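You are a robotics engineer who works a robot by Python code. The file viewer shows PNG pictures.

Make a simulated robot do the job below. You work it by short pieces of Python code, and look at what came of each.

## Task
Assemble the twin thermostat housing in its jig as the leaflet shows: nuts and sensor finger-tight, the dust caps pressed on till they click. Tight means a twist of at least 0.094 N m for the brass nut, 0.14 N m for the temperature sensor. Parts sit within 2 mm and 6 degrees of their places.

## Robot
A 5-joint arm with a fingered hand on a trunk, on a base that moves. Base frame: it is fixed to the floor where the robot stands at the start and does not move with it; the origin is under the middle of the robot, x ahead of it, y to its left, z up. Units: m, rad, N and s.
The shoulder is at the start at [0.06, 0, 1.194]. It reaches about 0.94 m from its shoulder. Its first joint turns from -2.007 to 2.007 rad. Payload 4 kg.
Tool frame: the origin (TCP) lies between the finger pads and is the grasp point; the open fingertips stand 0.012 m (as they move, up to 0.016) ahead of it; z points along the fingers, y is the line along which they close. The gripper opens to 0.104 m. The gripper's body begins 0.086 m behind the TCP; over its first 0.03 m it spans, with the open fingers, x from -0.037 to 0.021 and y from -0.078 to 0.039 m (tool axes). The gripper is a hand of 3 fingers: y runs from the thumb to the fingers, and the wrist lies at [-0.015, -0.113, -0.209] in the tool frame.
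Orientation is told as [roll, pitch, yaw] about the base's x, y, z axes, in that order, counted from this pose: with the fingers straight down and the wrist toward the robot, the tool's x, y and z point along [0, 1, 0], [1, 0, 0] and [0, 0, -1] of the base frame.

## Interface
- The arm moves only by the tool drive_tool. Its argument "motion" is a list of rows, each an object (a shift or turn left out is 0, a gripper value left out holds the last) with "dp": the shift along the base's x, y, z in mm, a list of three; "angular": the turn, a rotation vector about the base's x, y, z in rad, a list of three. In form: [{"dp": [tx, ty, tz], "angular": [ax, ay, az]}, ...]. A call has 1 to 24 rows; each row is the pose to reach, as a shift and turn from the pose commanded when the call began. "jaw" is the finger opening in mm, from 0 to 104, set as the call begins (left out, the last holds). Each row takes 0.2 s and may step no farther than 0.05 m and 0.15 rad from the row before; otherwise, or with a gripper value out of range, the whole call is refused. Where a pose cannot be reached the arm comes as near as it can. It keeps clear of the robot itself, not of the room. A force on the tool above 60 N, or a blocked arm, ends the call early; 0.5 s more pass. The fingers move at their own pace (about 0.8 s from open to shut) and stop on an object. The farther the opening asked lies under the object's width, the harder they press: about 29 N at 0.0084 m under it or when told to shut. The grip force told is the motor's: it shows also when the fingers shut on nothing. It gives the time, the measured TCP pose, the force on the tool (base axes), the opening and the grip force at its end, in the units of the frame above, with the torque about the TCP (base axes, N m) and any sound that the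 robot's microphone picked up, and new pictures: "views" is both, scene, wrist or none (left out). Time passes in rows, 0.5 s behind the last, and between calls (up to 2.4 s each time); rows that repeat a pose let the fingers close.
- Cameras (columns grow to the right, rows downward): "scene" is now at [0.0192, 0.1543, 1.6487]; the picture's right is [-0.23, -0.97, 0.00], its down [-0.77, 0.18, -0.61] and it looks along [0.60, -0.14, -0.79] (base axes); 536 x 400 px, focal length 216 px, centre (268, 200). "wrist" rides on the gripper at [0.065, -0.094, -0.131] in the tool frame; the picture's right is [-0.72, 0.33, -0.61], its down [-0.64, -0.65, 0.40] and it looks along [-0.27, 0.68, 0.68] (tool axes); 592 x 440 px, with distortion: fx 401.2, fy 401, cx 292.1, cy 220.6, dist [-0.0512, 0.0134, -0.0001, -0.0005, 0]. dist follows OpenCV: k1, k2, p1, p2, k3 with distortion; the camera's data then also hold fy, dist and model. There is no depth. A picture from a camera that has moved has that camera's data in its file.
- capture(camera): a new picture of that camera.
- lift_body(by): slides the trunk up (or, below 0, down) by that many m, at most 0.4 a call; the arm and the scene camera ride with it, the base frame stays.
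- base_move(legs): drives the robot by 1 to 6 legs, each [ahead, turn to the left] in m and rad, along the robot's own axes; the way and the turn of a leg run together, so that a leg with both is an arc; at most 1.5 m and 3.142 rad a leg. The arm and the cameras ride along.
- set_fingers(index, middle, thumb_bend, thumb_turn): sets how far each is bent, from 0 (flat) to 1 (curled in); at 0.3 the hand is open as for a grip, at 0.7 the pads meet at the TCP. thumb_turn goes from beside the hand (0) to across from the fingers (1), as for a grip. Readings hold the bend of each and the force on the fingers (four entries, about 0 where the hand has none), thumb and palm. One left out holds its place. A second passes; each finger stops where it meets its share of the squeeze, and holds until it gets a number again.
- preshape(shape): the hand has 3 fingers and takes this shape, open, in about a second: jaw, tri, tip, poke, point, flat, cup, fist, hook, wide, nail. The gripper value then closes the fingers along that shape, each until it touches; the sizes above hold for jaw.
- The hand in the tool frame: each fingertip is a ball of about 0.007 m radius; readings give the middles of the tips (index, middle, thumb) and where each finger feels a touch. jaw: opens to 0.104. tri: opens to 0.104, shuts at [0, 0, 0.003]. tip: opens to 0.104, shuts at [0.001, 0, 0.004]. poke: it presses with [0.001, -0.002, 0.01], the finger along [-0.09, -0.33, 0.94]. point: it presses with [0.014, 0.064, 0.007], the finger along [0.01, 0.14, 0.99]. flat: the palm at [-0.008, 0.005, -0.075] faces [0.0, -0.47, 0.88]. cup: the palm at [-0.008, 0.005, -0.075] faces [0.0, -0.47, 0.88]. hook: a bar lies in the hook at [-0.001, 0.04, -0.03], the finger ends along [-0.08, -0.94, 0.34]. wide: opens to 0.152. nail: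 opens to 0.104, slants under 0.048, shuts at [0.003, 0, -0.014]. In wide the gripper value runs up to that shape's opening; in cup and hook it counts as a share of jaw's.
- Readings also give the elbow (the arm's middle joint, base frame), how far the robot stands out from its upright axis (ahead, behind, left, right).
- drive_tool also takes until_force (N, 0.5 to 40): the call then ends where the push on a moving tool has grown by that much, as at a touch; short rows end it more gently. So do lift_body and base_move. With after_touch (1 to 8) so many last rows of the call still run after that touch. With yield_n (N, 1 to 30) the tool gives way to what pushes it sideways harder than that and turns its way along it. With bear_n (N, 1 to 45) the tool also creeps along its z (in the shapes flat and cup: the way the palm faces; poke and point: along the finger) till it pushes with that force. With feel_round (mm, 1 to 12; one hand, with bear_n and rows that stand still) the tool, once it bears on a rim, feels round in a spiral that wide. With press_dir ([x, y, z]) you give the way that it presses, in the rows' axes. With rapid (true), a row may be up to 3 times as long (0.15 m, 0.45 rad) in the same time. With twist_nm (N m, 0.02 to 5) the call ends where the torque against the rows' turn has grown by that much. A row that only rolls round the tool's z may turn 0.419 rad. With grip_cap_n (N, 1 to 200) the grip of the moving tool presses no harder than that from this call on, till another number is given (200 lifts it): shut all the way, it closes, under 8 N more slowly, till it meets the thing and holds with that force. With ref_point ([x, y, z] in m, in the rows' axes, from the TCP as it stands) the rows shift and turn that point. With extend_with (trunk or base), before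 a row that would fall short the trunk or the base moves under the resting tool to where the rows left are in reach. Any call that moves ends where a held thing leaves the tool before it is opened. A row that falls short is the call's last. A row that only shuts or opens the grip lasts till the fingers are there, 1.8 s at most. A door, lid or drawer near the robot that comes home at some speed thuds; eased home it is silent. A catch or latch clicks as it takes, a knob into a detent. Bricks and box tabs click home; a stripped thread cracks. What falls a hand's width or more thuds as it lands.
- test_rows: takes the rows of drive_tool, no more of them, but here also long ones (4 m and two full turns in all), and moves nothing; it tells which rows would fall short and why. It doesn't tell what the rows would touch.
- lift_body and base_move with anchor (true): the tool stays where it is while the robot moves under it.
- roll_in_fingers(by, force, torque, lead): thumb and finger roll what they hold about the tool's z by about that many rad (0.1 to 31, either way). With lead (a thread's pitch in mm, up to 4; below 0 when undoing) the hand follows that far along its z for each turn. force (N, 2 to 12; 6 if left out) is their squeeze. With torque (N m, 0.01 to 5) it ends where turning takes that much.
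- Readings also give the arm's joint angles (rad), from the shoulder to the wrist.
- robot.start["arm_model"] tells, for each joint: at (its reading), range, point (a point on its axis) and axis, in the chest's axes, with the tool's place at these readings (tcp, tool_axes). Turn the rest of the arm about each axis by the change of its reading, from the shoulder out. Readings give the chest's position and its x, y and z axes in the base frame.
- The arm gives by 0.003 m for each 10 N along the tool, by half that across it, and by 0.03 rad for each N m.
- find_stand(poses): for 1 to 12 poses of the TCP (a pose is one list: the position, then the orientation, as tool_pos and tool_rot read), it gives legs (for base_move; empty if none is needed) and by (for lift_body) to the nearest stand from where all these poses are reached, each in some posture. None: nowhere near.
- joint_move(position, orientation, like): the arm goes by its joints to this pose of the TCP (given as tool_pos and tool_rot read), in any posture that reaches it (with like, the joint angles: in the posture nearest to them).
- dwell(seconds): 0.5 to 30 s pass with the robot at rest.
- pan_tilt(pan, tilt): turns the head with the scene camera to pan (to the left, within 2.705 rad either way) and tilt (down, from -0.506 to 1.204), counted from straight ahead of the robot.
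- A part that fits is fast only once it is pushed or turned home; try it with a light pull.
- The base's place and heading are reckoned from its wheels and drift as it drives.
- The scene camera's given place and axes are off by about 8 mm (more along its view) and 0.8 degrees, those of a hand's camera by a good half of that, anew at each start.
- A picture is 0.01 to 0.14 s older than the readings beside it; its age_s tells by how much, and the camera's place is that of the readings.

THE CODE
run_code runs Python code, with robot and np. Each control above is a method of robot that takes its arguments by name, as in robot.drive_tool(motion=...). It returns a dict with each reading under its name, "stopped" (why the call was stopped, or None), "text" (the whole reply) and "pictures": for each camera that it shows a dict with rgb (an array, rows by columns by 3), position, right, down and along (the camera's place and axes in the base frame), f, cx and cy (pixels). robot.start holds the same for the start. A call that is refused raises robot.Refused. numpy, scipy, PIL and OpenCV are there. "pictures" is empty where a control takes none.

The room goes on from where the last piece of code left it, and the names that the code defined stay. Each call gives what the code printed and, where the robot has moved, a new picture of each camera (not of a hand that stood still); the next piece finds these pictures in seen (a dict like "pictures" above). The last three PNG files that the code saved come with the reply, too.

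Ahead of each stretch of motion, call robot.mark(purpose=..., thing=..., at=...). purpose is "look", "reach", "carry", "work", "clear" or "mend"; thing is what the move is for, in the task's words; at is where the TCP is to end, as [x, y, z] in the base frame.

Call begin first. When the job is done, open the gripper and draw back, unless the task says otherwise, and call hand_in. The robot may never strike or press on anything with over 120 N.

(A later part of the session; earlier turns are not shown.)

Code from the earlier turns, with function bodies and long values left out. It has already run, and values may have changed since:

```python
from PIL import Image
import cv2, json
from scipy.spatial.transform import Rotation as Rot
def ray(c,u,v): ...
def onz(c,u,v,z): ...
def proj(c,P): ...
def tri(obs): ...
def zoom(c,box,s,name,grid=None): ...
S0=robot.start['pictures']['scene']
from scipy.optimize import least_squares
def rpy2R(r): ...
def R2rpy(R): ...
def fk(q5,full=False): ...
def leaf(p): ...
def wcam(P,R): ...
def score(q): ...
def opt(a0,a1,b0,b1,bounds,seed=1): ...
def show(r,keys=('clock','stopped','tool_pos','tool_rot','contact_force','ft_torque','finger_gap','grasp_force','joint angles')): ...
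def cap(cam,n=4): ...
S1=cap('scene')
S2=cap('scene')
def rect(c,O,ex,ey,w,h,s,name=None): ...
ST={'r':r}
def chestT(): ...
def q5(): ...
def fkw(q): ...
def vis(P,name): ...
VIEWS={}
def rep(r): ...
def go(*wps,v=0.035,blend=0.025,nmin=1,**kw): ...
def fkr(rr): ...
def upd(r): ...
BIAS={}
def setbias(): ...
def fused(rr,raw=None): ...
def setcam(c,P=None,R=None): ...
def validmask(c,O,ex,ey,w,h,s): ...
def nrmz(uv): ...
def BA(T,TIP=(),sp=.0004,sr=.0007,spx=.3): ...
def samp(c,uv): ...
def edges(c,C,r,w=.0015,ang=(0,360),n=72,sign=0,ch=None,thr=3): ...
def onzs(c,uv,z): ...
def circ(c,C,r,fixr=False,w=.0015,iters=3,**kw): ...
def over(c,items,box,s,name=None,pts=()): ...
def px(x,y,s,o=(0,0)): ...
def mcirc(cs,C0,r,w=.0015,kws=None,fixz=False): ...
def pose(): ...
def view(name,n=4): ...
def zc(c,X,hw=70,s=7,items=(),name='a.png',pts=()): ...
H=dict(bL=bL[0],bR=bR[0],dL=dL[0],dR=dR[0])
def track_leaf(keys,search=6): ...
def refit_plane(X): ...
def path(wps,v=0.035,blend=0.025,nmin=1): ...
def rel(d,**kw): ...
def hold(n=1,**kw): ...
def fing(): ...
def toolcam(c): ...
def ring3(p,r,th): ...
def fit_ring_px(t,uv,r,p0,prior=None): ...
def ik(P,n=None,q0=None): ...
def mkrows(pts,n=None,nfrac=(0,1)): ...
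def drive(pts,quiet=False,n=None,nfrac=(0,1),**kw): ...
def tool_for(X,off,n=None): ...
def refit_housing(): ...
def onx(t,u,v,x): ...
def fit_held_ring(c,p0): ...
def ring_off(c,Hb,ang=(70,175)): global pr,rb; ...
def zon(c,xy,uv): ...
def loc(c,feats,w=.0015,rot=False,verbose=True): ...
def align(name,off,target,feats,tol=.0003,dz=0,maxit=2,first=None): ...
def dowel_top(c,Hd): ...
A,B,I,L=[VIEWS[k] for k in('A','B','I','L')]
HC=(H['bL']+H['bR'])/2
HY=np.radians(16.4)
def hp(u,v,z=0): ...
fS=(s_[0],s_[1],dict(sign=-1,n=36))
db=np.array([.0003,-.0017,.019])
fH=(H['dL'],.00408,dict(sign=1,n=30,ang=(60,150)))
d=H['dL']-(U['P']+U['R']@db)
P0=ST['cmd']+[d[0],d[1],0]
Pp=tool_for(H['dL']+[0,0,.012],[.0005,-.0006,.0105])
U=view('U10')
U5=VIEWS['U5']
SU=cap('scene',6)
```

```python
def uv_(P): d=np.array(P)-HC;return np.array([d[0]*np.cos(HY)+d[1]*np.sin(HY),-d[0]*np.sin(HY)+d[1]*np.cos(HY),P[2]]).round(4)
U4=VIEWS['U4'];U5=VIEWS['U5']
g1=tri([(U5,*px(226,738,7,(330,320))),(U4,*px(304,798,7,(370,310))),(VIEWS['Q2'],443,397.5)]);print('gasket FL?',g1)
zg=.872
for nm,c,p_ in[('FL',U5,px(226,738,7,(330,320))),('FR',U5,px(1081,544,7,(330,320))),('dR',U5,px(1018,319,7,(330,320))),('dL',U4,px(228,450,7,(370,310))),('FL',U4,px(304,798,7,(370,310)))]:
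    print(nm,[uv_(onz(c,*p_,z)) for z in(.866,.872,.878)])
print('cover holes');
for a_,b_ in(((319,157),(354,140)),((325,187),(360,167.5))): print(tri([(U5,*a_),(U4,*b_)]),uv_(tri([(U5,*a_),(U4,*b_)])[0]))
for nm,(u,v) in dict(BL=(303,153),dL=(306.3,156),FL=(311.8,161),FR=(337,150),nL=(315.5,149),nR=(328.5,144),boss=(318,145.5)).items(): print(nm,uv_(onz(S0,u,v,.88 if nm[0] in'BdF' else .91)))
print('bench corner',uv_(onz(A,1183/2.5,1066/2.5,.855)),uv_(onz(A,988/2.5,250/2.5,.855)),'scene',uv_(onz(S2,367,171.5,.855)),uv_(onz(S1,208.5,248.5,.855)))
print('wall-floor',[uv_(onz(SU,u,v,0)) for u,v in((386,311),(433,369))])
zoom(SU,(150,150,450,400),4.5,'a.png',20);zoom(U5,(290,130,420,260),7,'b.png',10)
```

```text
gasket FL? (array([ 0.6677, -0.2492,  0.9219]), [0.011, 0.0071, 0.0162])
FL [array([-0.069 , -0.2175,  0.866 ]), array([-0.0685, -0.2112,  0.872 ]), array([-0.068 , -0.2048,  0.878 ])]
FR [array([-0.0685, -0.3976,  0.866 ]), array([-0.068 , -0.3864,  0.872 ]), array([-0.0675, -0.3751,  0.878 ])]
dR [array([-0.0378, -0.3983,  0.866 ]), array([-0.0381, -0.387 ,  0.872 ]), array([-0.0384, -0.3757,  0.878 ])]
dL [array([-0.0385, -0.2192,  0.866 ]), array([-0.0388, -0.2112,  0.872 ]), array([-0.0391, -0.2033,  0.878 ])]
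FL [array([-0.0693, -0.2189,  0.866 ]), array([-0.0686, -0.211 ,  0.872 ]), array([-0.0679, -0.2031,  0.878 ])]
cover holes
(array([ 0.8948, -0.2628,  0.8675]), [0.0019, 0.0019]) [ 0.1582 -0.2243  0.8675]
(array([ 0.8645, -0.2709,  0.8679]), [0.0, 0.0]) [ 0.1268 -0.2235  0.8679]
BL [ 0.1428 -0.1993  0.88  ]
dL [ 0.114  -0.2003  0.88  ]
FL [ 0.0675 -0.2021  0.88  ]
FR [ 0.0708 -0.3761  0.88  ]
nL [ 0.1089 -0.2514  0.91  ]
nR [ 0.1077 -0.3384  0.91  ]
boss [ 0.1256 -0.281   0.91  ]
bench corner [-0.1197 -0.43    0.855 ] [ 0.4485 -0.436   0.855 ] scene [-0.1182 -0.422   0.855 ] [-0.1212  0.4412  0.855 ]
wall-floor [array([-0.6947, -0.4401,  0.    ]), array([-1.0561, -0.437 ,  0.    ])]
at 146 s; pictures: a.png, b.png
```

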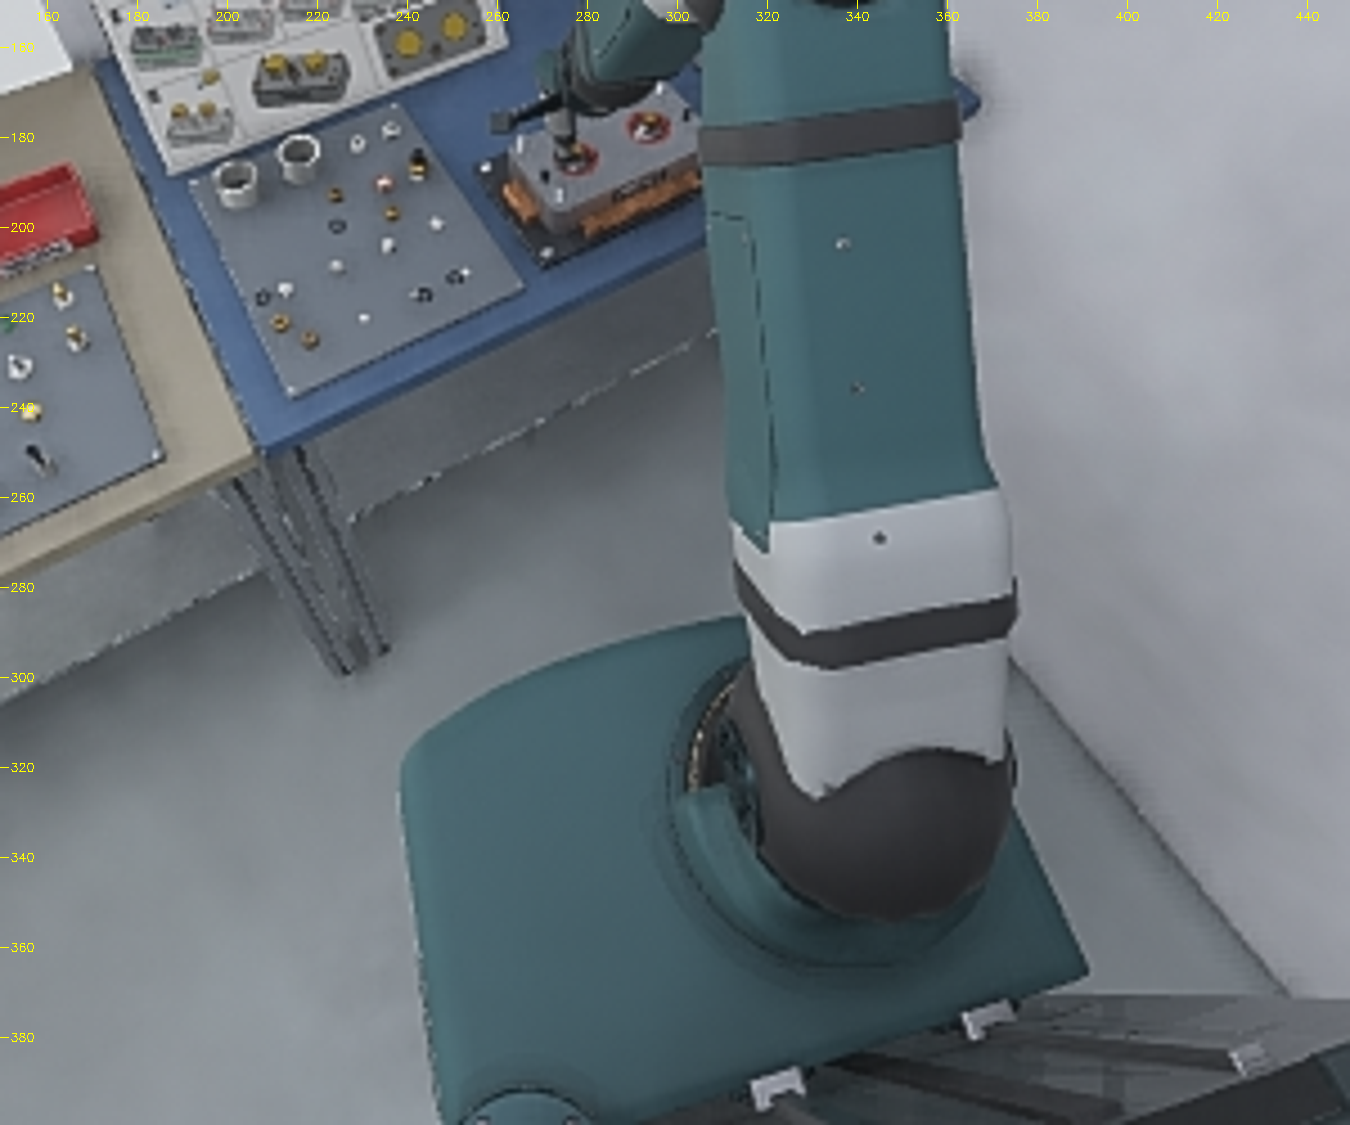

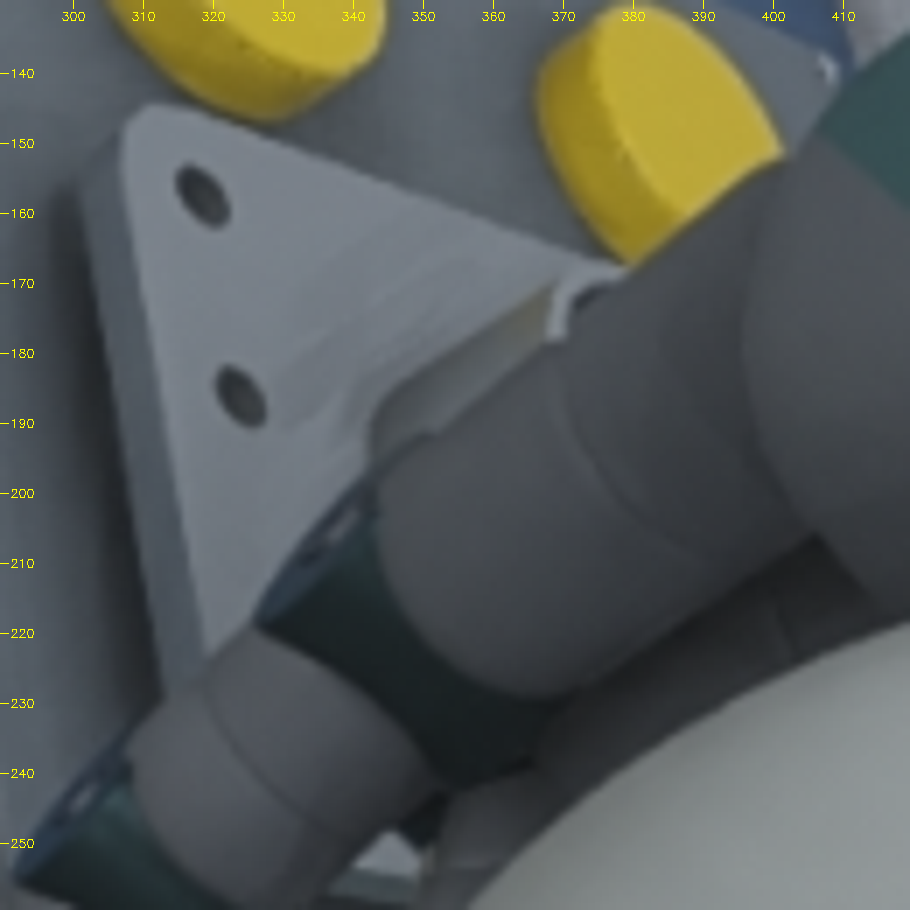

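```python
foot=onz(SU,235,294,0);print('leg foot',uv_(foot),uv_(onz(SU,226,299,0)))
for z in(.15,.2,.25,.3,.35): print(z,uv_(onz(SU,228,265,z)),uv_(onz(SU,308,222.5,z)))
print('chest',[onz(SU,u,v,1.09) for u,v in((240,318),(391,365),(300,287))])
# planning in the bench frame: base at (ub,vb) heading -90 deg
def fkb(q,ub,vb,th=-np.pi/2,zc_=1.1932):
    Rz=Rot.from_euler('z',th).as_matrix();P,R=fk(q);return Rz@(P+R@BIAS['p'])+[ub,vb,zc_],Rz@R
def solve_pick(X,ub,vb):
    def f(q):
        P,R=fkb(q,ub,vb);return np.r_[P-X,.3*R[0,0]*0+.3*R[1,1],.3*R[2,1]]
    s=least_squares(f,[-1.27,.7,1.9,0,0]);return s.x,fkb(s.x,ub,vb)[1]
def solve_place(X,Rw,ub,q0,vb0):
    def f(x):
        P,R=fkb(x[:5],ub,x[5]);return np.r_[P-X,.3*Rot.from_matrix(R@Rw.T).as_rotvec()]
    s=least_squares(f,[*q0,vb0]);return s.x,np.abs(s.fun).max()
ub=-.495
q,Rg=solve_pick([-.0295,-.299,.874],ub,-.095);print('gasket pick',q,Rg[:,2],np.degrees(np.arccos(-Rg[2,2])))
print('gasket place',solve_place([0,0,.904],Rg,ub,q,.2))
for vb in(-.08,-.05,-.02):
    q,Rc=solve_pick([.108,-.299,.877],ub,vb);print('cover pick',vb,q,np.degrees(np.arccos(-Rc[2,2])))
    Rf=Rot.from_euler('z',np.pi).as_matrix()@Rc
    for sg in(1,-1):
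        x,e=solve_place([0,0,.909],Rf,ub,[q[0],1.2,.9,1.6,q[4]+sg*np.pi],.2)
        if abs(x[4])<3.3: print('   place',x,e)
```

```text
leg foot [-0.0765  0.4185  0.    ] [-0.0756  0.4881  0.    ]
0.15 [0.0826 0.3812 0.15  ] [ 0.0884 -0.3238  0.15  ]
0.2 [0.061  0.3825 0.2   ] [ 0.0666 -0.2989  0.2   ]
0.25 [0.0395 0.3839 0.25  ] [ 0.0449 -0.274   0.25  ]
0.3 [0.0179 0.3853 0.3   ] [ 0.0231 -0.249   0.3   ]
0.35 [-0.0037  0.3867  0.35  ] [ 0.0014 -0.2241  0.35  ]
chest [array([0.1238, 0.1955, 1.09  ]), array([-0.0328, -0.093 ,  1.09  ]), array([0.1574, 0.0395, 1.09  ])]
gasket pick [-1.2684  0.7404  2.1881 -0.4689 -0.3821] [ 0.    -0.235 -0.972] 13.592915002958716
gasket place (array([-1.2684,  0.6894,  2.1099, -0.3396, -0.3821,  0.2132]), np.float64(2.350037942022709e-10))
cover pick -0.08 [-1.3081  0.9193  1.6847 -0.135  -0.3311] 11.688889861426393
   place [-1.3083  1.1484  1.0647  1.6015  2.8108  0.1963] 2.593711245779673e-09
cover pick -0.05 [-1.2655  0.9333  1.6569 -0.1312 -0.3859] 13.737045122058262
   place [-1.2657  1.178   1.0075  1.6391  2.756   0.2171] 1.570913399362439e-10
cover pick -0.02 [-1.224   0.9497  1.6246 -0.1269 -0.4396] 15.801884759667074
   place [-1.2242  1.2147  0.9367  1.6848  2.7023  0.2379] 8.845318921757439e-11
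at 146 s; pictures: none, as the robot has not moved
```

```python
Pw=hp(-.03,-.16,.11)
robot.mark(purpose='reach',thing='the gasket',at=hp(-.0295,-.299,-.026).tolist())
go(ST['cmd']+[0,-.02,.04],Pw,jaw=100)
Wv=view('W1')
r=upd(robot.pan_tilt(pan=2.3,tilt=1.15))
zoom(Wv,(150,0,592,440),2.5,'a.png',50)
```

```text
t 148.7 P [0.6939, -0.2563, 1.0066] rot [0.004, 0.0, -0.406] F [-1.1, -0.2, 0.4] T [-0.03, 0.01, 0.02] gap 0.0924 g 0.0 joints allow a turn about the tool's z of: [0.0, 0.0]
   fused [ 0.6943 -0.2553  1.0073] err [-1.9 -1.  -2.7]
at 154 s; pictures: scene, wrist, a.png
```

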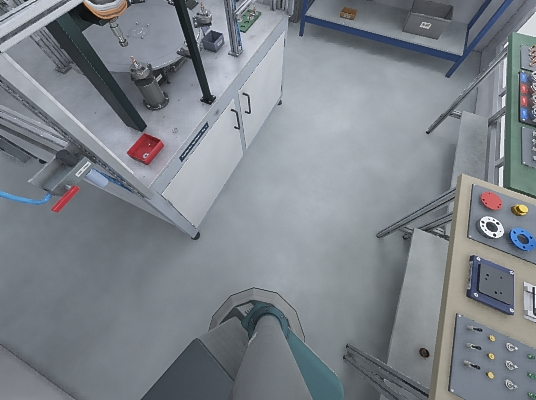

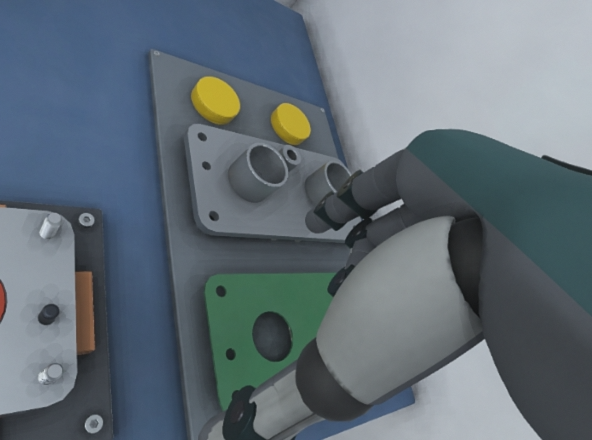

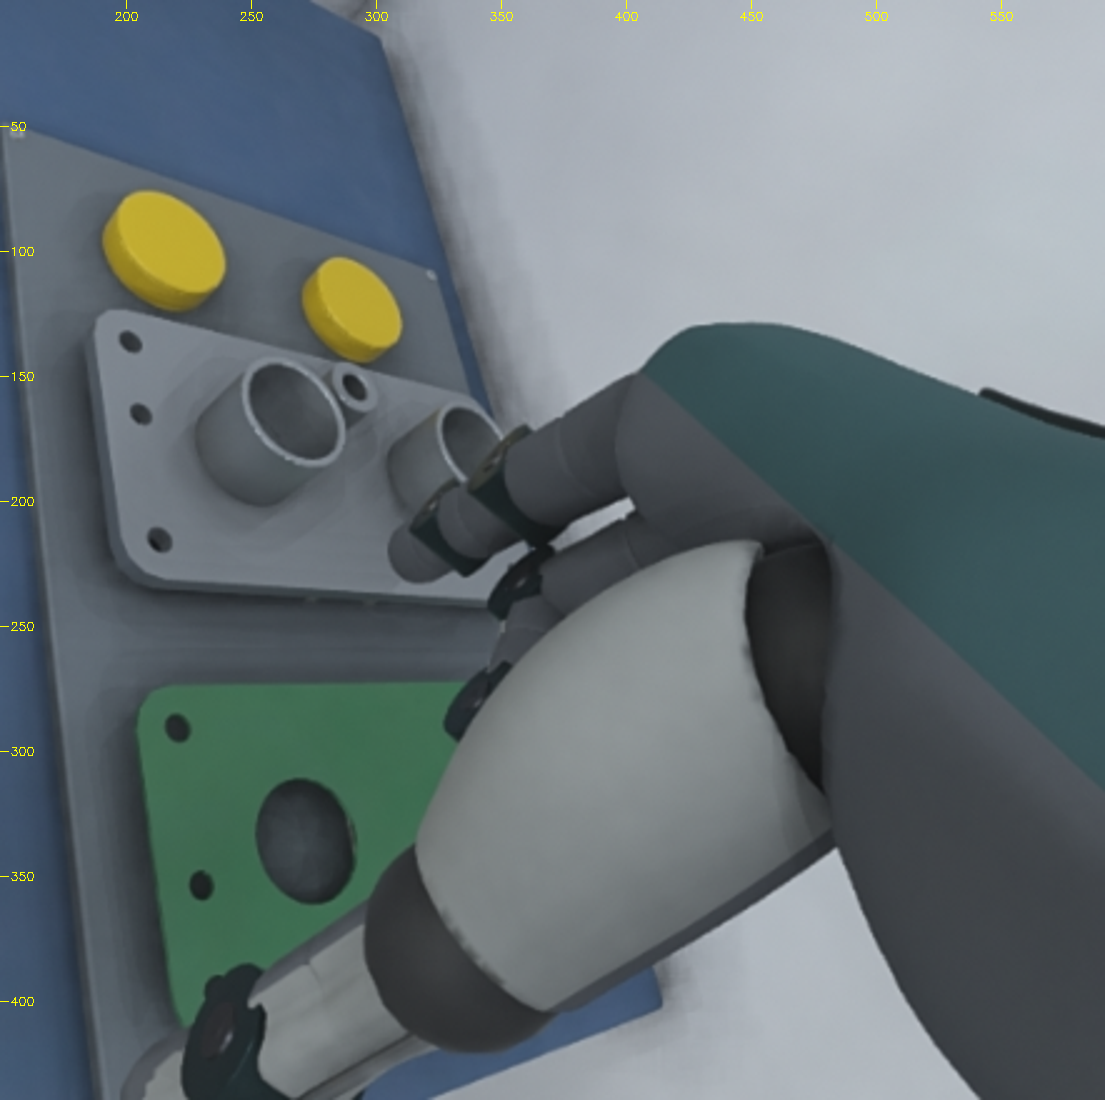

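```python
Wv=VIEWS['W1'];o=(150,0)
fsr=None
# locate this view on the right dowel's foot and stud tops
print('studs',[uv_(onz(Wv,u,v,.9202)) for u,v in((53,221),(55,372))])
def hole(c,p_,z,r=.0047,**kw): return circ(c,onz(c,*p_,z),r,sign=1,w=.0012,**kw)
for nm,p_ in dict(BL=px(177,727,2.5,o),dL=px(201,885,2.5,o)).items():
    h=hole(Wv,p_,.872);print('gasket',nm,uv_(h[0]),h[1:3])
h=circ(Wv,onz(Wv,*px(306,840,2.5,o),.872),.0185,w=.002,ch=(-1,1,0),sign=1);print('gasket big',uv_(h[0]),h[1:3])
cv_={}
for nm,p_,q_ in(('BL',px(130,342,2.5,o),px(203,196,7,(290,130))),('dL',px(141,413,2.5,o),px(241,396,7,(290,130)))):
    X_=tri([(Wv,*p_),(U5,*q_)]);print('cover',nm,uv_(X_[0]),X_[1]);cv_[nm]=X_[0]
zcv=.879
for nm,p_ in dict(BL=px(130,342,2.5,o),dL=px(141,413,2.5,o),FL=px(160,539,2.5,o)).items():
    h=hole(Wv,p_,zcv);print('cover',nm,uv_(h[0]),h[1:3])
eu=np.array([np.cos(HY),np.sin(HY),0]);ev=np.array([-np.sin(HY),np.cos(HY),0])
def top(c,z,u0,u1,v0,v1,s,name=None,tick=.01):
    im=rect(c,hp(u1,v1,z-HC[2]),-ev,-eu,v1-v0,u1-u0,s).copy()
    for u in np.arange(np.ceil(u0/tick),u1/tick)*tick:
        y=int((u1-u)*s);cv2.line(im,(0,y),(8,y),(255,255,0),1);cv2.putText(im,'%d'%round(u*1000),(10,y+4),0,.35,(255,255,0),1)
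    for v in np.arange(np.ceil(v0/tick),v1/tick)*tick:
        x=int((v1-v)*s);cv2.line(im,(x,0),(x,8),(255,255,0),1);cv2.putText(im,'%d'%round(v*1000),(x-14,20),0,.3,(255,255,0),1)
    if name: Image.fromarray(im).save(name)
    return im
top(Wv,zcv,.04,.26,-.42,-.18,5000,'a.png');top(Wv,.872,-.1,.04,-.36,-.18,5000,'b.png');
```

```text
studs [array([ 0.0382, -0.0878,  0.9202]), array([-0.039 , -0.0886,  0.9202])]
gasket BL [ 0.01  -0.212  0.872] (np.float64(0.004529530483862706), 0.030705640768468895)
gasket dL [-0.0381 -0.212   0.872 ] (np.float64(0.004176650701744398), 0.04384969065648371)
gasket big [-0.0291 -0.2535  0.872 ] (np.float64(0.019874478643454936), 0.09202618711452552)
cover BL [ 0.1507 -0.2126  0.8769] [0.0004, 0.0004]
cover dL [ 0.1211 -0.213   0.8766] [0.0005, 0.0005]
cover BL [ 0.1495 -0.2116  0.879 ] (np.float64(0.004480617876498791), 0.048156667127762474)
cover dL [ 0.1196 -0.2115  0.879 ] (np.float64(0.004255709899814569), 0.02712701407246807)
cover FL [ 0.0716 -0.2116  0.879 ] (np.float64(0.004561653280214764), 0.028185966568397818)
at 154 s; pictures: a.png, b.png
```

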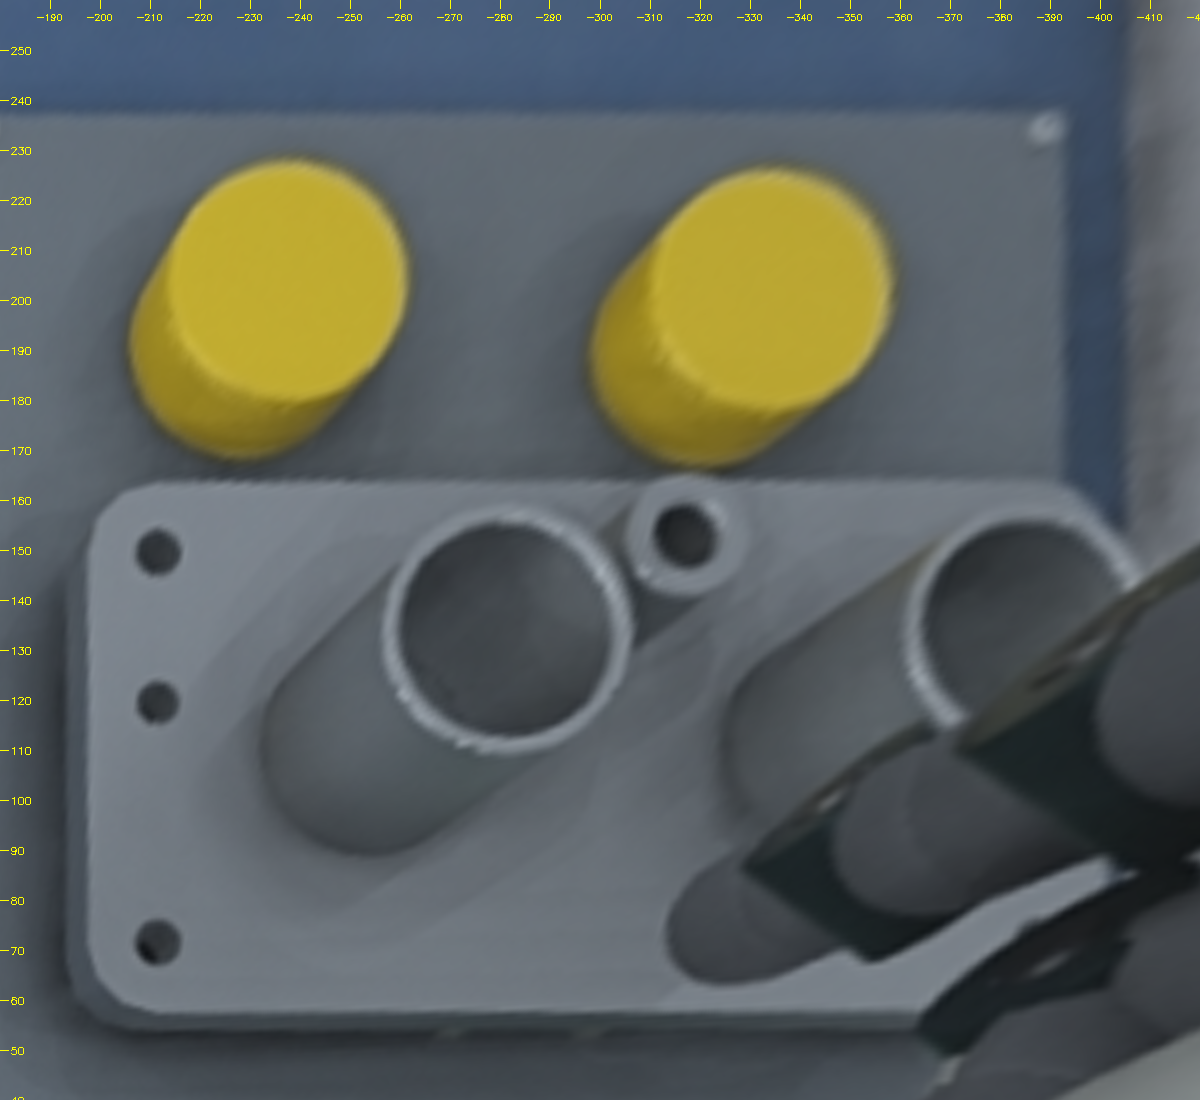

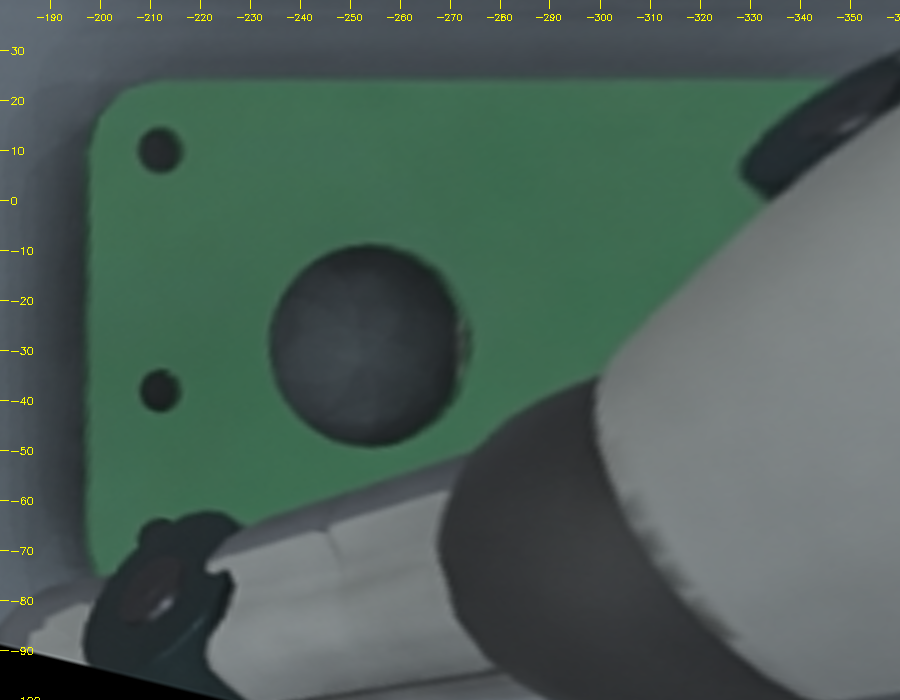

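```python
robot.mark(purpose='reach',thing='the gasket',at=hp(-.029,-.2997,-.026).tolist())
r=upd(robot.base_move(legs=[[0,-0.883],[0.278,0],[0.12,-0.401]],anchor=True));print(r['text'])
```

```text
clock: 157.5
tool_pos: [0.6926, -0.2577, 1.0069]
tool_rot: [0.01, -0.002, -0.407]
contact_force: [-0.1, -0.7, 0.2]
ft_torque: [0.0, -0.02, 0.01]
finger_gap: 0.0924
grasp_force: 0.1
shape: tip
bend: [0.32, 0.93, 0.35, 0.98]
finger forces: [0.0, 0.0, 0.1, 0.1, 0.0, 0.0]
fingertips: [[0.0, 0.0565, 0.0026], [-0.0086, -0.0034, -0.0471], [-0.0004, -0.0584, 0.0024]]
joint angles: [0.192, 0.784, 0.0, 1.463, 0.0, 0.25, 0.017]
elbow: [0.3059, -0.1118, 1.4061]
trunk travel left (down, up): [-0.707, 0.283]
robot x, y, heading: [-0.0024, -0.0028, -0.203]
stands out: [0.796, 0.286, 0.326, 0.326]
chest position: [-0.0006, 0.0014, 1.1939]
chest axes: [[0.9796, -0.2009, 0.0], [0.2009, 0.9796, 0.0], [0.0, 0.0, 1.0]]
head pan, tilt: [2.299, 1.148]
cut short: leg 1
at 158 s; pictures: scene, wrist
```

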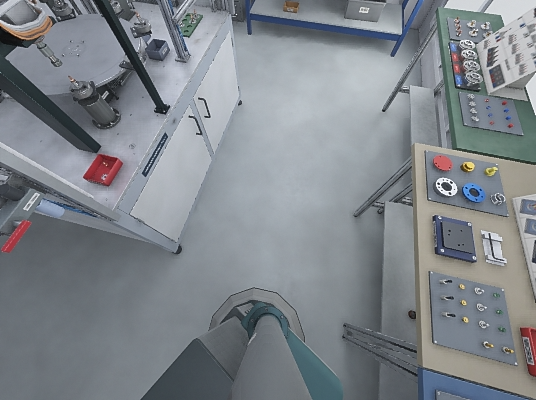

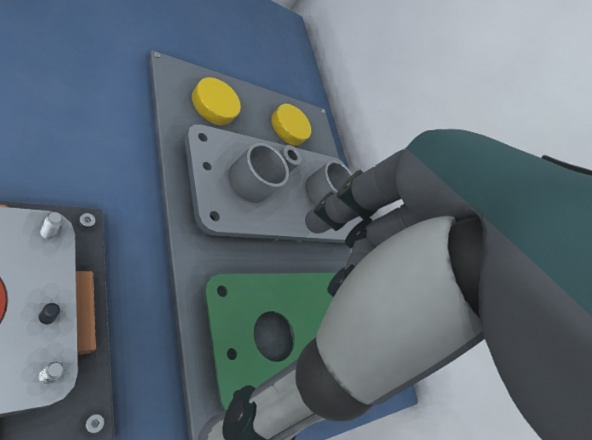

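```python
q,Rg=solve_pick([-.029,-.2997,.99],-.495,-.095);print(q)
P,R=fkw(q);P=P+R@BIAS['p'];print(uv_(P))
r=upd(robot.joint_move(position=P.tolist(),orientation=R2rpy(R).tolist(),like=[q[0],q[1],0,q[2],0,q[3],q[4]]));rep(r);print(r['joint angles'])
r=upd(robot.preshape(shape='wide'));fing()
r=upd(robot.base_move(legs=[[0,-0.680],[0.278,0],[0.12,-0.401]]));print(r['text'])
print(uv_(r['chest position']),uv_(r['tool_pos']),np.degrees(r['robot x, y, heading'][2]-HY))
```

```text
[-1.2675  0.4045  2.244  -0.189  -0.3833]
[-0.2268  0.5974  0.9907]
t 163.0 P [0.2931, 0.4174, 0.9902] rot [-0.238, -0.004, 1.368] F [0.7, -0.2, 0.2] T [0.01, -0.01, 0.0] gap 0.0924 g 0.1
[-1.269, 0.405, 0.0, 2.239, 0.0, -0.188, -0.382]
tips [[0.0062, 0.0822, -0.0137], [-0.0111, 0.081, -0.0115], [0.0003, -0.0822, -0.013]] ff [0.0, 0.1, 0.0, 0.1, 0.0, 0.0] {}
clock: 169.5
tool_pos: [0.7356, -0.3955, 0.992]
tool_rot: [-0.236, -0.001, 0.268]
contact_force: [0.1, -0.6, 0.0]
ft_torque: [-0.01, -0.01, 0.03]
finger_gap: 0.1516
grasp_force: 0.1
shape: wide
bend: [0.14, 0.16, 0.0, 1.0]
finger forces: [0.0, 0.0, 0.1, 0.1, 0.1, 0.1]
fingertips: [[0.0062, 0.0822, -0.0137], [-0.0114, 0.0832, -0.0136], [0.0005, -0.084, -0.0147]]
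joint angles: [-1.271, 0.403, 0.0, 2.241, 0.0, -0.187, -0.38]
elbow: [0.4131, -0.3838, 1.4926]
trunk travel left (down, up): [-0.707, 0.283]
robot x, y, heading: [0.2297, -0.321, -1.305]
stands out: [0.286, 0.286, 0.564, 0.326]
chest position: [0.2311, -0.3226, 1.1943]
chest axes: [[0.2632, -0.9647, -0.0007], [0.9647, 0.2632, -0.0002], [0.0004, -0.0006, 1.0]]
head pan, tilt: [2.299, 1.148]
[-0.4954 -0.0943  1.1943] [-0.032  -0.3067  0.992 ] -91.17099226457242
at 170 s; pictures: scene, wrist
```

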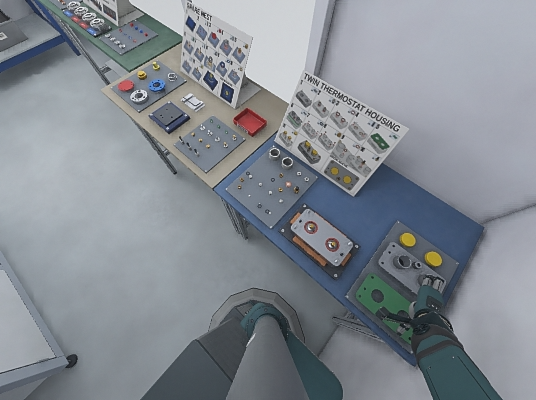

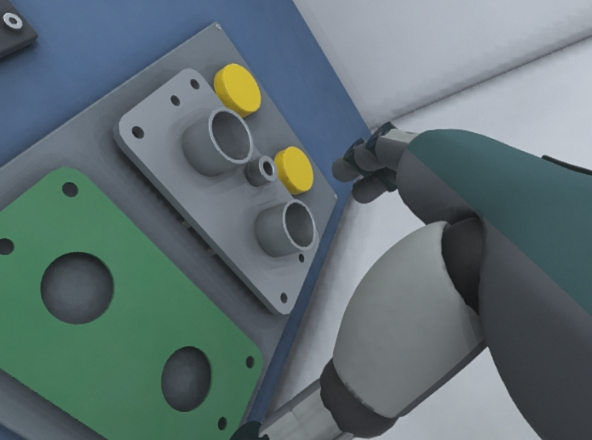

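```python
def camin(c,T):
    p,R=T;t=dict(c);t['position']=R.T@(c['position']-p)
    for k in('right','down','along'): t[k]=R.T@c[k]
    return t
def fitobj(c,T0,feats,sig=(.01,.01,.003,.002,.002,.05),w0=.003,verbose=True):
    x=np.zeros(6);mk=lambda x:(T0[0]+x[:3],Rot.from_rotvec(x[3:]).as_matrix()@T0[1])
    for w in(w0,w0*.6,.001,.0008):
        t=camin(c,mk(x));Es=[]
        for C,r,kw in feats:
            uv=proj(t,C)[0]
            Es.append(edges(t,C,r,w=min(w,r*.6),**kw) if -40<uv[0]<630 and -40<uv[1]<480 else np.zeros((0,2)))
        def f(x):
            t=camin(c,mk(x));o=[(np.linalg.norm(onzs(t,E,C[2])[:,:2]-C[:2],axis=1)-r)*1000/.15 for (C,r,kw),E in zip(feats,Es) if len(E)]
            o=np.concatenate(o);o=o/(1+(o/(2 if w<.0011 else 6))**2)**.35
            return np.r_[o,x/np.array(sig)]
        s=least_squares(f,x,x_scale=[.001]*3+[.01]*3);x=s.x
    if verbose: print('fit',(x[:3]*1000).round(2),np.degrees(x[3:]).round(2),[len(E) for E in Es],'med mm',(np.median(np.abs(s.fun[:-6]))*.15).round(3))
    return mk(x),np.concatenate(Es)
Rz=lambda a:Rot.from_euler('z',a).as_matrix()
G_=dict(ch=(-1,1,0),sign=1,thr=1.5,n=36)
def gfeat(skip=()):
    F={'BL':([.0391,.088,0],.0045),'BR':([.0391,-.088,0],.0045),'FL':([-.0391,.088,0],.0045),'FR':([-.0391,-.088,0],.0045),'dL':([-.0089,.088,0],.0042),'dR':([-.0089,-.088,0],.0042),'bL':([0,.046,0],.02),'bR':([0,-.046,0],.02)}
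    return [(np.array(C),r,G_) for k,(C,r) in F.items() if k not in skip]
def cfeat(skip=()):
    F={'BL':([.0391,.088,0],.0045),'BR':([.0391,-.088,0],.0045),'FL':([-.0391,.088,0],.0045),'FR':([-.0391,-.088,0],.0045),'dL':([-.0089,.088,0],.0042),'dR':([-.0089,-.088,0],.0042)}
    return [(np.array(C),r,dict(sign=1,n=36)) for k,(C,r) in F.items() if k not in skip]
def init2(c,pa,la,pb,lb,z):
    a,b=onz(c,*pa,z),onz(c,*pb,z);d=b-a;dl=np.array(lb)-np.array(la);yaw=np.arctan2(d[1],d[0])-np.arctan2(dl[1],dl[0]);R=Rz(yaw)
    print('len',np.linalg.norm(d),np.linalg.norm(dl));return (a+b)/2-R@np.r_[(np.array(la)+np.array(lb))/2,0],R
yawof=lambda R:np.degrees(np.arctan2(R[1,0],R[0,0]))
X1=view('X1')
TG,Es=fitobj(X1,init2(X1,(70,189),(.0391,.088),(250,361.5),(.0391,-.088),.872),gfeat(('FL','FR')));print(TG[0],yawof(TG[1]),uv_(TG[0]))
TC,Es2=fitobj(X1,init2(X1,(138,131.5),(.0391,-.088),(284,297.5),(.0391,.088),.878),cfeat(('FL',)));print(TC[0],yawof(TC[1]),uv_(TC[0]))
over(X1,[],(0,50,350,440),2.8,'a.png',pts=np.r_[Es[::3],Es2[::3]]);
```

```text
len 0.1767058427436137 0.176
fit [-0.85  0.27  0.53] [ 0.19 -0.04  0.04] [36, 36, 22, 36, 36, 36] med mm 0.075
[ 0.7317 -0.4011  0.8725] 15.341303504280145 [-0.0373 -0.311   0.8725]
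len 0.17721525355857776 0.176
fit [-1.56  0.34  1.17] [ 0.12 -0.07  0.08] [36, 36, 36, 36, 36] med mm 0.041
[ 0.8671 -0.3642  0.8792] -164.67739552245305 [ 0.1029 -0.3137  0.8792]
at 170 s; pictures: a.png
```

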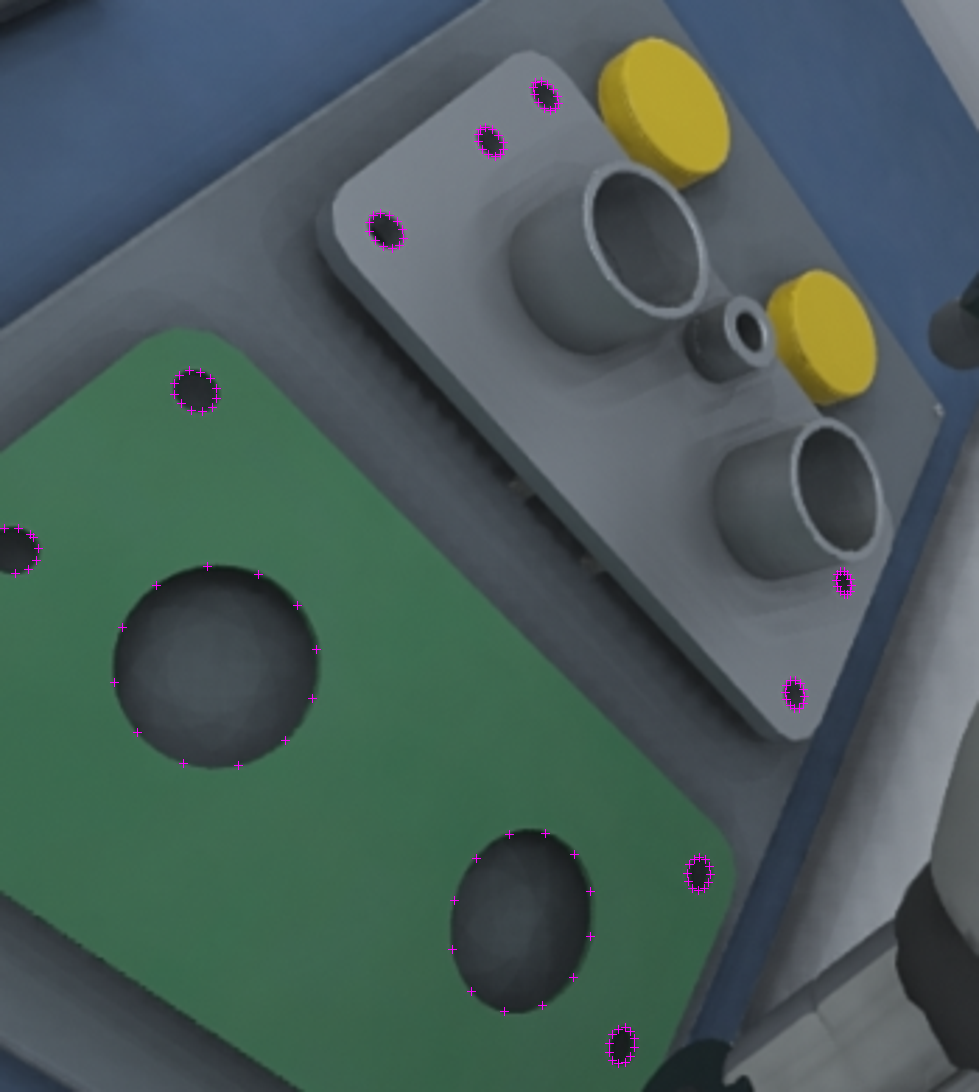

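```python
def rebench(T,u,v,flip=False):
    global HC,HY,eu,ev
    HY=np.radians(yawof(T[1])+(180 if flip else 0));HY=(HY+np.pi)%(2*np.pi)-np.pi
    eu=np.array([np.cos(HY),np.sin(HY),0]);ev=np.array([-np.sin(HY),np.cos(HY),0])
    HC=np.r_[(T[0]-u*eu-v*ev)[:2],.9];print('HC',HC,np.degrees(HY))
HC0,HY0=HC.copy(),HY;H0={k:v.copy() for k,v in H.items()}
rebench(TG,-.029,-.2997)
def sync():
    P,R=fkw(q5());ST['cmd']=pose()[0];ST['n']=R.T@[0,0,-1.]
def ik(P,n=None,q0=None):
    n=ST['n'] if n is None else np.array(n,float);n=n/np.linalg.norm(n)
    if q0 is None: q0=np.clip(q5(),[-1.94,-.31,.04,-1.99,-2.99],[1.94,2.6,2.56,1.99,2.99])
    def f(q):
        p,R=fkw(q);return np.r_[p+R@BIAS['p']-P,0.3*(R@n-[0,0,-1])]
    s=least_squares(f,q0,bounds=([-1.95,-.314,.035,-2,-3],[1.95,2.7,2.565,2,3]),xtol=1e-10)
    return s.x,fkw(s.x)[1],np.abs(s.fun).max()
def grip_pose(X,off,udir,ny=0):
    def f(q):
        p,R=fkw(q);p=p+R@BIAS['p'];return np.r_[p+R@np.array(off)-X,.3*(R[:,1]@np.cross([0,0,1],udir)),.3*(-R[2,1]-ny)]
    s=least_squares(f,q5());p,R=fkw(s.x);return p+R@BIAS['p'],R.T@[0,0,-1.],s.x
sync();print(ST['n'])
Gm=TG[0]*[1,1,0]+[0,0,.871]
Pg,ng,qg=grip_pose(Gm,[-.001,0,.002],eu);print(Pg,ng,qg)
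go(Pg+[0,0,.06],Pg+[0,0,.022],n=ng,nfrac=(0,.6),jaw=114,v=.025);fing()
X2=view('X2');TG,Es=fitobj(X2,TG,gfeat(('FR','BR','dR','bR')));print(TG[0],yawof(TG[1]))
tp=X2['P']+np.array(ST['r']['fingertips'])@X2['R'].T;print((tp-TG[0])@TG[1])
over(X2,[],(0,0,592,440),2.2,'a.png',pts=np.r_[Es[::3],proj(X2,tp)]);
```

```text
HC [ 0.6804 -0.1045  0.9   ] 15.34130350428015
[ 0.2339 -0.0028  0.9723]
[ 0.7314 -0.3997  0.8727] [0.2404 0.     0.9707] [-1.2626  0.7451  2.1945 -0.482  -0.3913]
t 171.2 P [0.7316, -0.3979, 0.8942] rot [-0.239, 0.0, 0.263] F [1.0, -0.7, 0.1] T [-0.01, -0.03, -0.01] gap 0.1111 g 0.1 joints allow a turn about the tool's z of: [0.0, 0.0]
   fused [ 0.7318 -0.398   0.8939] err [ 0.5  1.7 -0.8]
tips [[0.0058, 0.0637, 0.0015], [-0.0111, 0.063, 0.0021], [0.0007, -0.0639, -0.0003]] ff [0.0, 0.0, 0.0, 0.1, 0.0, 0.0] {}
fit [-0.98  0.99 -1.99] [ 0.45 -0.02 -0.04] [36, 36, 36, 36] med mm 0.056
[ 0.7308 -0.4002  0.8705] 15.299762506017926
[[ 0.0653  0.0066  0.0202]
 [ 0.0646 -0.0099  0.0238]
 [-0.0623  0.0025  0.0238]]
at 171 s; pictures: scene, wrist, a.png
```

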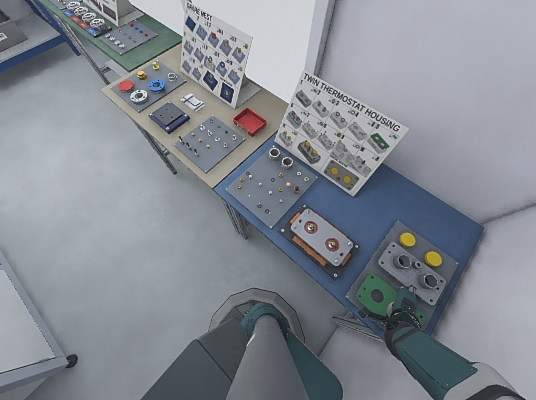

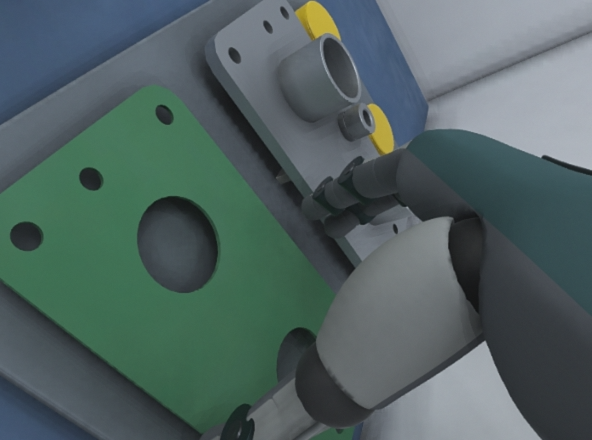

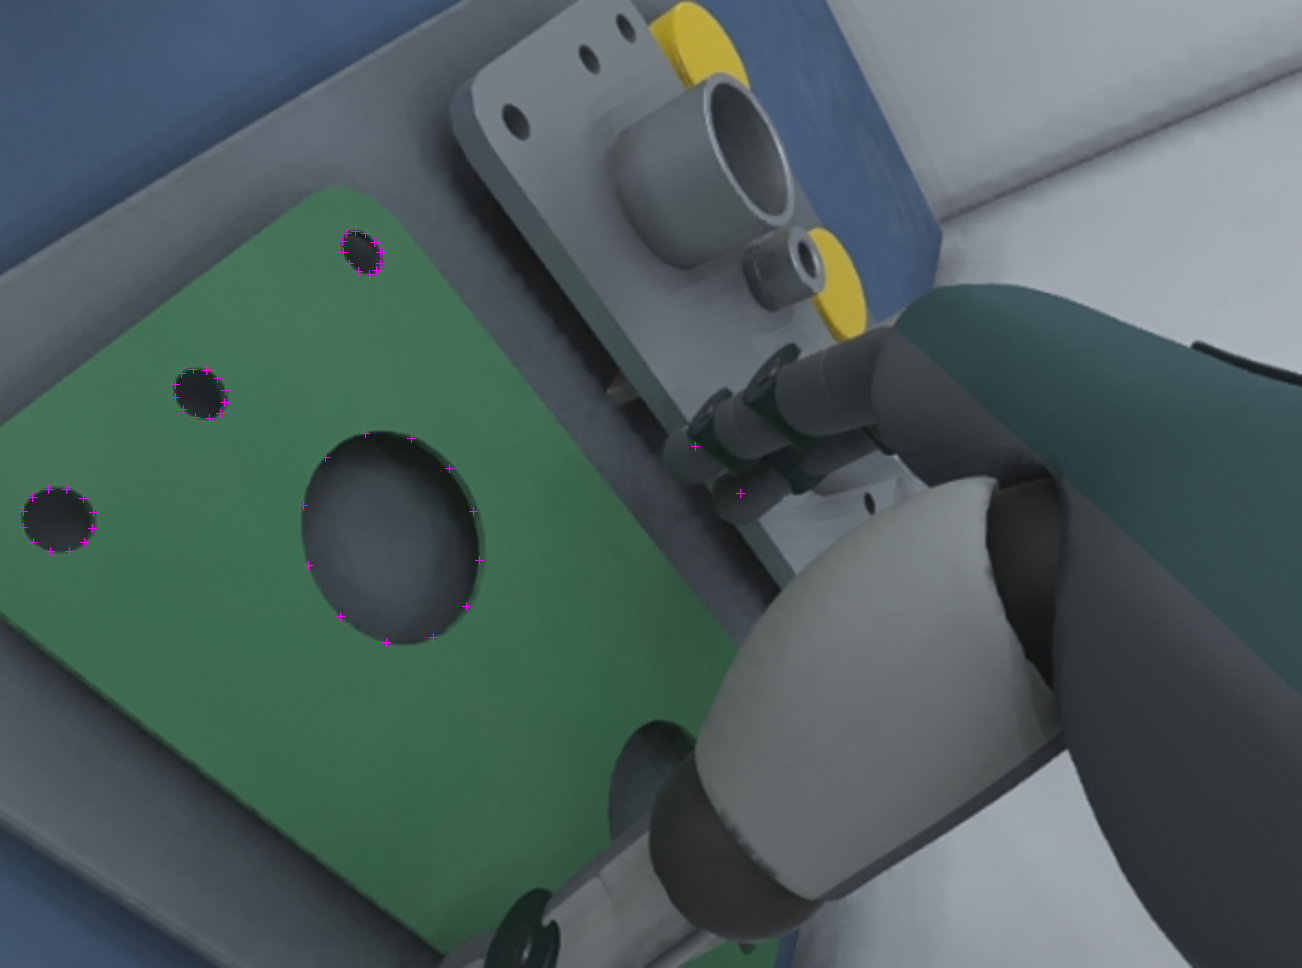

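```python
def fitobj(c,T0,feats,sig=(.01,.01,.003,.002,.002,.05),w0=.003,verbose=True):
    x=np.zeros(6);mk=lambda x:(T0[0]+x[:3],Rot.from_rotvec(x[3:]).as_matrix()@T0[1])
    for w in(w0,w0*.6,.0012,.001):
        t=camin(c,mk(x));Es=[]
        for C,r,kw in feats:
            kw=dict(kw);th=kw.pop('th',0);uv=proj(t,C)[0]
            Es.append(edges(t,C-[0,0,th/2],r-th*.15,w=min(w+th*.3,r*.6),**kw) if -40<uv[0]<630 and -40<uv[1]<480 else np.zeros((0,2)))
        def f(x):
            t=camin(c,mk(x));o=[]
            for (C,r,kw),E in zip(feats,Es):
                if not len(E): continue
                d=np.linalg.norm(onzs(t,E,C[2])[:,:2]-C[:2],axis=1)
                if kw.get('th'): d=np.maximum(d,np.linalg.norm(onzs(t,E,C[2]-kw['th'])[:,:2]-C[:2],axis=1))
                o.append((d-r)*1000/.15)
            o=np.concatenate(o);o=o/(1+(o/(2 if w<.00125 else 6))**2)**.35
            return np.r_[o,x/np.array(sig)]
        s=least_squares(f,x,x_scale=[.001]*3+[.01]*3);x=s.x
    if verbose: print('fit',(x[:3]*1000).round(2),np.degrees(x[3:]).round(2),[len(E) for E in Es],'med mm',(np.median(np.abs(s.fun[:-6]))*.15).round(3))
    return mk(x),np.concatenate(Es)
for th in(0,.0015,.002,.003):
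    G_['th']=th;T_,Es=fitobj(X2,(TG[0],Rz(HY)),gfeat(('FR','BR','dR','bR')));print(th,T_[0],yawof(T_[1]))
G_['th']=.002;TG,Es=fitobj(X2,(TG[0],Rz(HY)),gfeat(('FR','BR','dR','bR')))
loc_=(tp-TG[0])@Rz(HY);print(loc_)
d=-eu*((loc_[:2,0].mean()+loc_[2,0])/2)-ev*(loc_[2,1]-.001)+[0,0,-((loc_[:2,2].mean()+loc_[2,2])/2-.0015+.001+.0004)];print(d)
go(ST['cmd']+d*[1,1,.5],ST['cmd']+d,v=.007,blend=.005,until_force=3);fing()
X3=view('X3');T_,Es=fitobj(X3,TG,gfeat(('FR','BR','dR','bR')))
tp=X3['P']+np.array(ST['r']['fingertips'])@X3['R'].T;print((tp-T_[0])@Rz(HY))
over(X3,[],(0,0,592,440),2.2,'a.png',pts=np.r_[Es[::3],proj(X3,tp)]);
```

```text
fit [0.01 0.01 0.12] [ 0.55 -0.09 -0.04] [36, 36, 36, 36] med mm 0.068
0 [ 0.7308 -0.4002  0.8707] 15.296586222908207
fit [-0.5  -0.15  1.65] [ 0.07  0.03 -0.12] [36, 36, 36, 36] med mm 0.177
0.0015 [ 0.7303 -0.4003  0.8722] 15.216878048197884
fit [-0.88 -0.13  2.49] [ 0.54 -0.14 -0.13] [36, 36, 36, 36] med mm 0.273
0.002 [ 0.7299 -0.4003  0.873 ] 15.21187253304473
fit [-1.26 -0.11  3.75] [ 0.69 -0.32 -0.14] [36, 36, 36, 36] med mm 0.285
0.003 [ 0.7295 -0.4003  0.8743] 15.195023267464377
fit [-0.88 -0.13  2.49] [ 0.54 -0.14 -0.13] [36, 36, 36, 36] med mm 0.273
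[[ 0.0662  0.0063  0.0181]
 [ 0.0654 -0.0103  0.0215]
 [-0.0615  0.0022  0.0211]]
[-0.0018 -0.0017 -0.0203]
t 172.6 P [0.7291, -0.4019, 0.8734] rot [-0.242, 0.0, 0.261] F [0.1, -0.5, 0.7] T [0.01, -0.05, -0.02] gap 0.114 g 0.1 joints allow a turn about the tool's z of: [0.0, 0.0]
   fused [ 0.7287 -0.4013  0.8738] err [-0.9  0.2 -0.6]
tips [[0.0059, 0.0645, -0.0005], [-0.0104, 0.0633, 0.001], [0.0002, -0.0638, -0.001]] ff [0.1, 0.1, 0.0, 0.0, 0.0, 0.0] {}
fit [ 0.07 -0.79 -0.96] [ 0.57 -0.07 -0.04] [36, 36, 36, 36] med mm 0.225
[[ 0.0631  0.0053  0.0011]
 [ 0.0618 -0.0109  0.0035]
 [-0.0652  0.0007  0.003 ]]
at 173 s; pictures: scene, wrist, a.png
```

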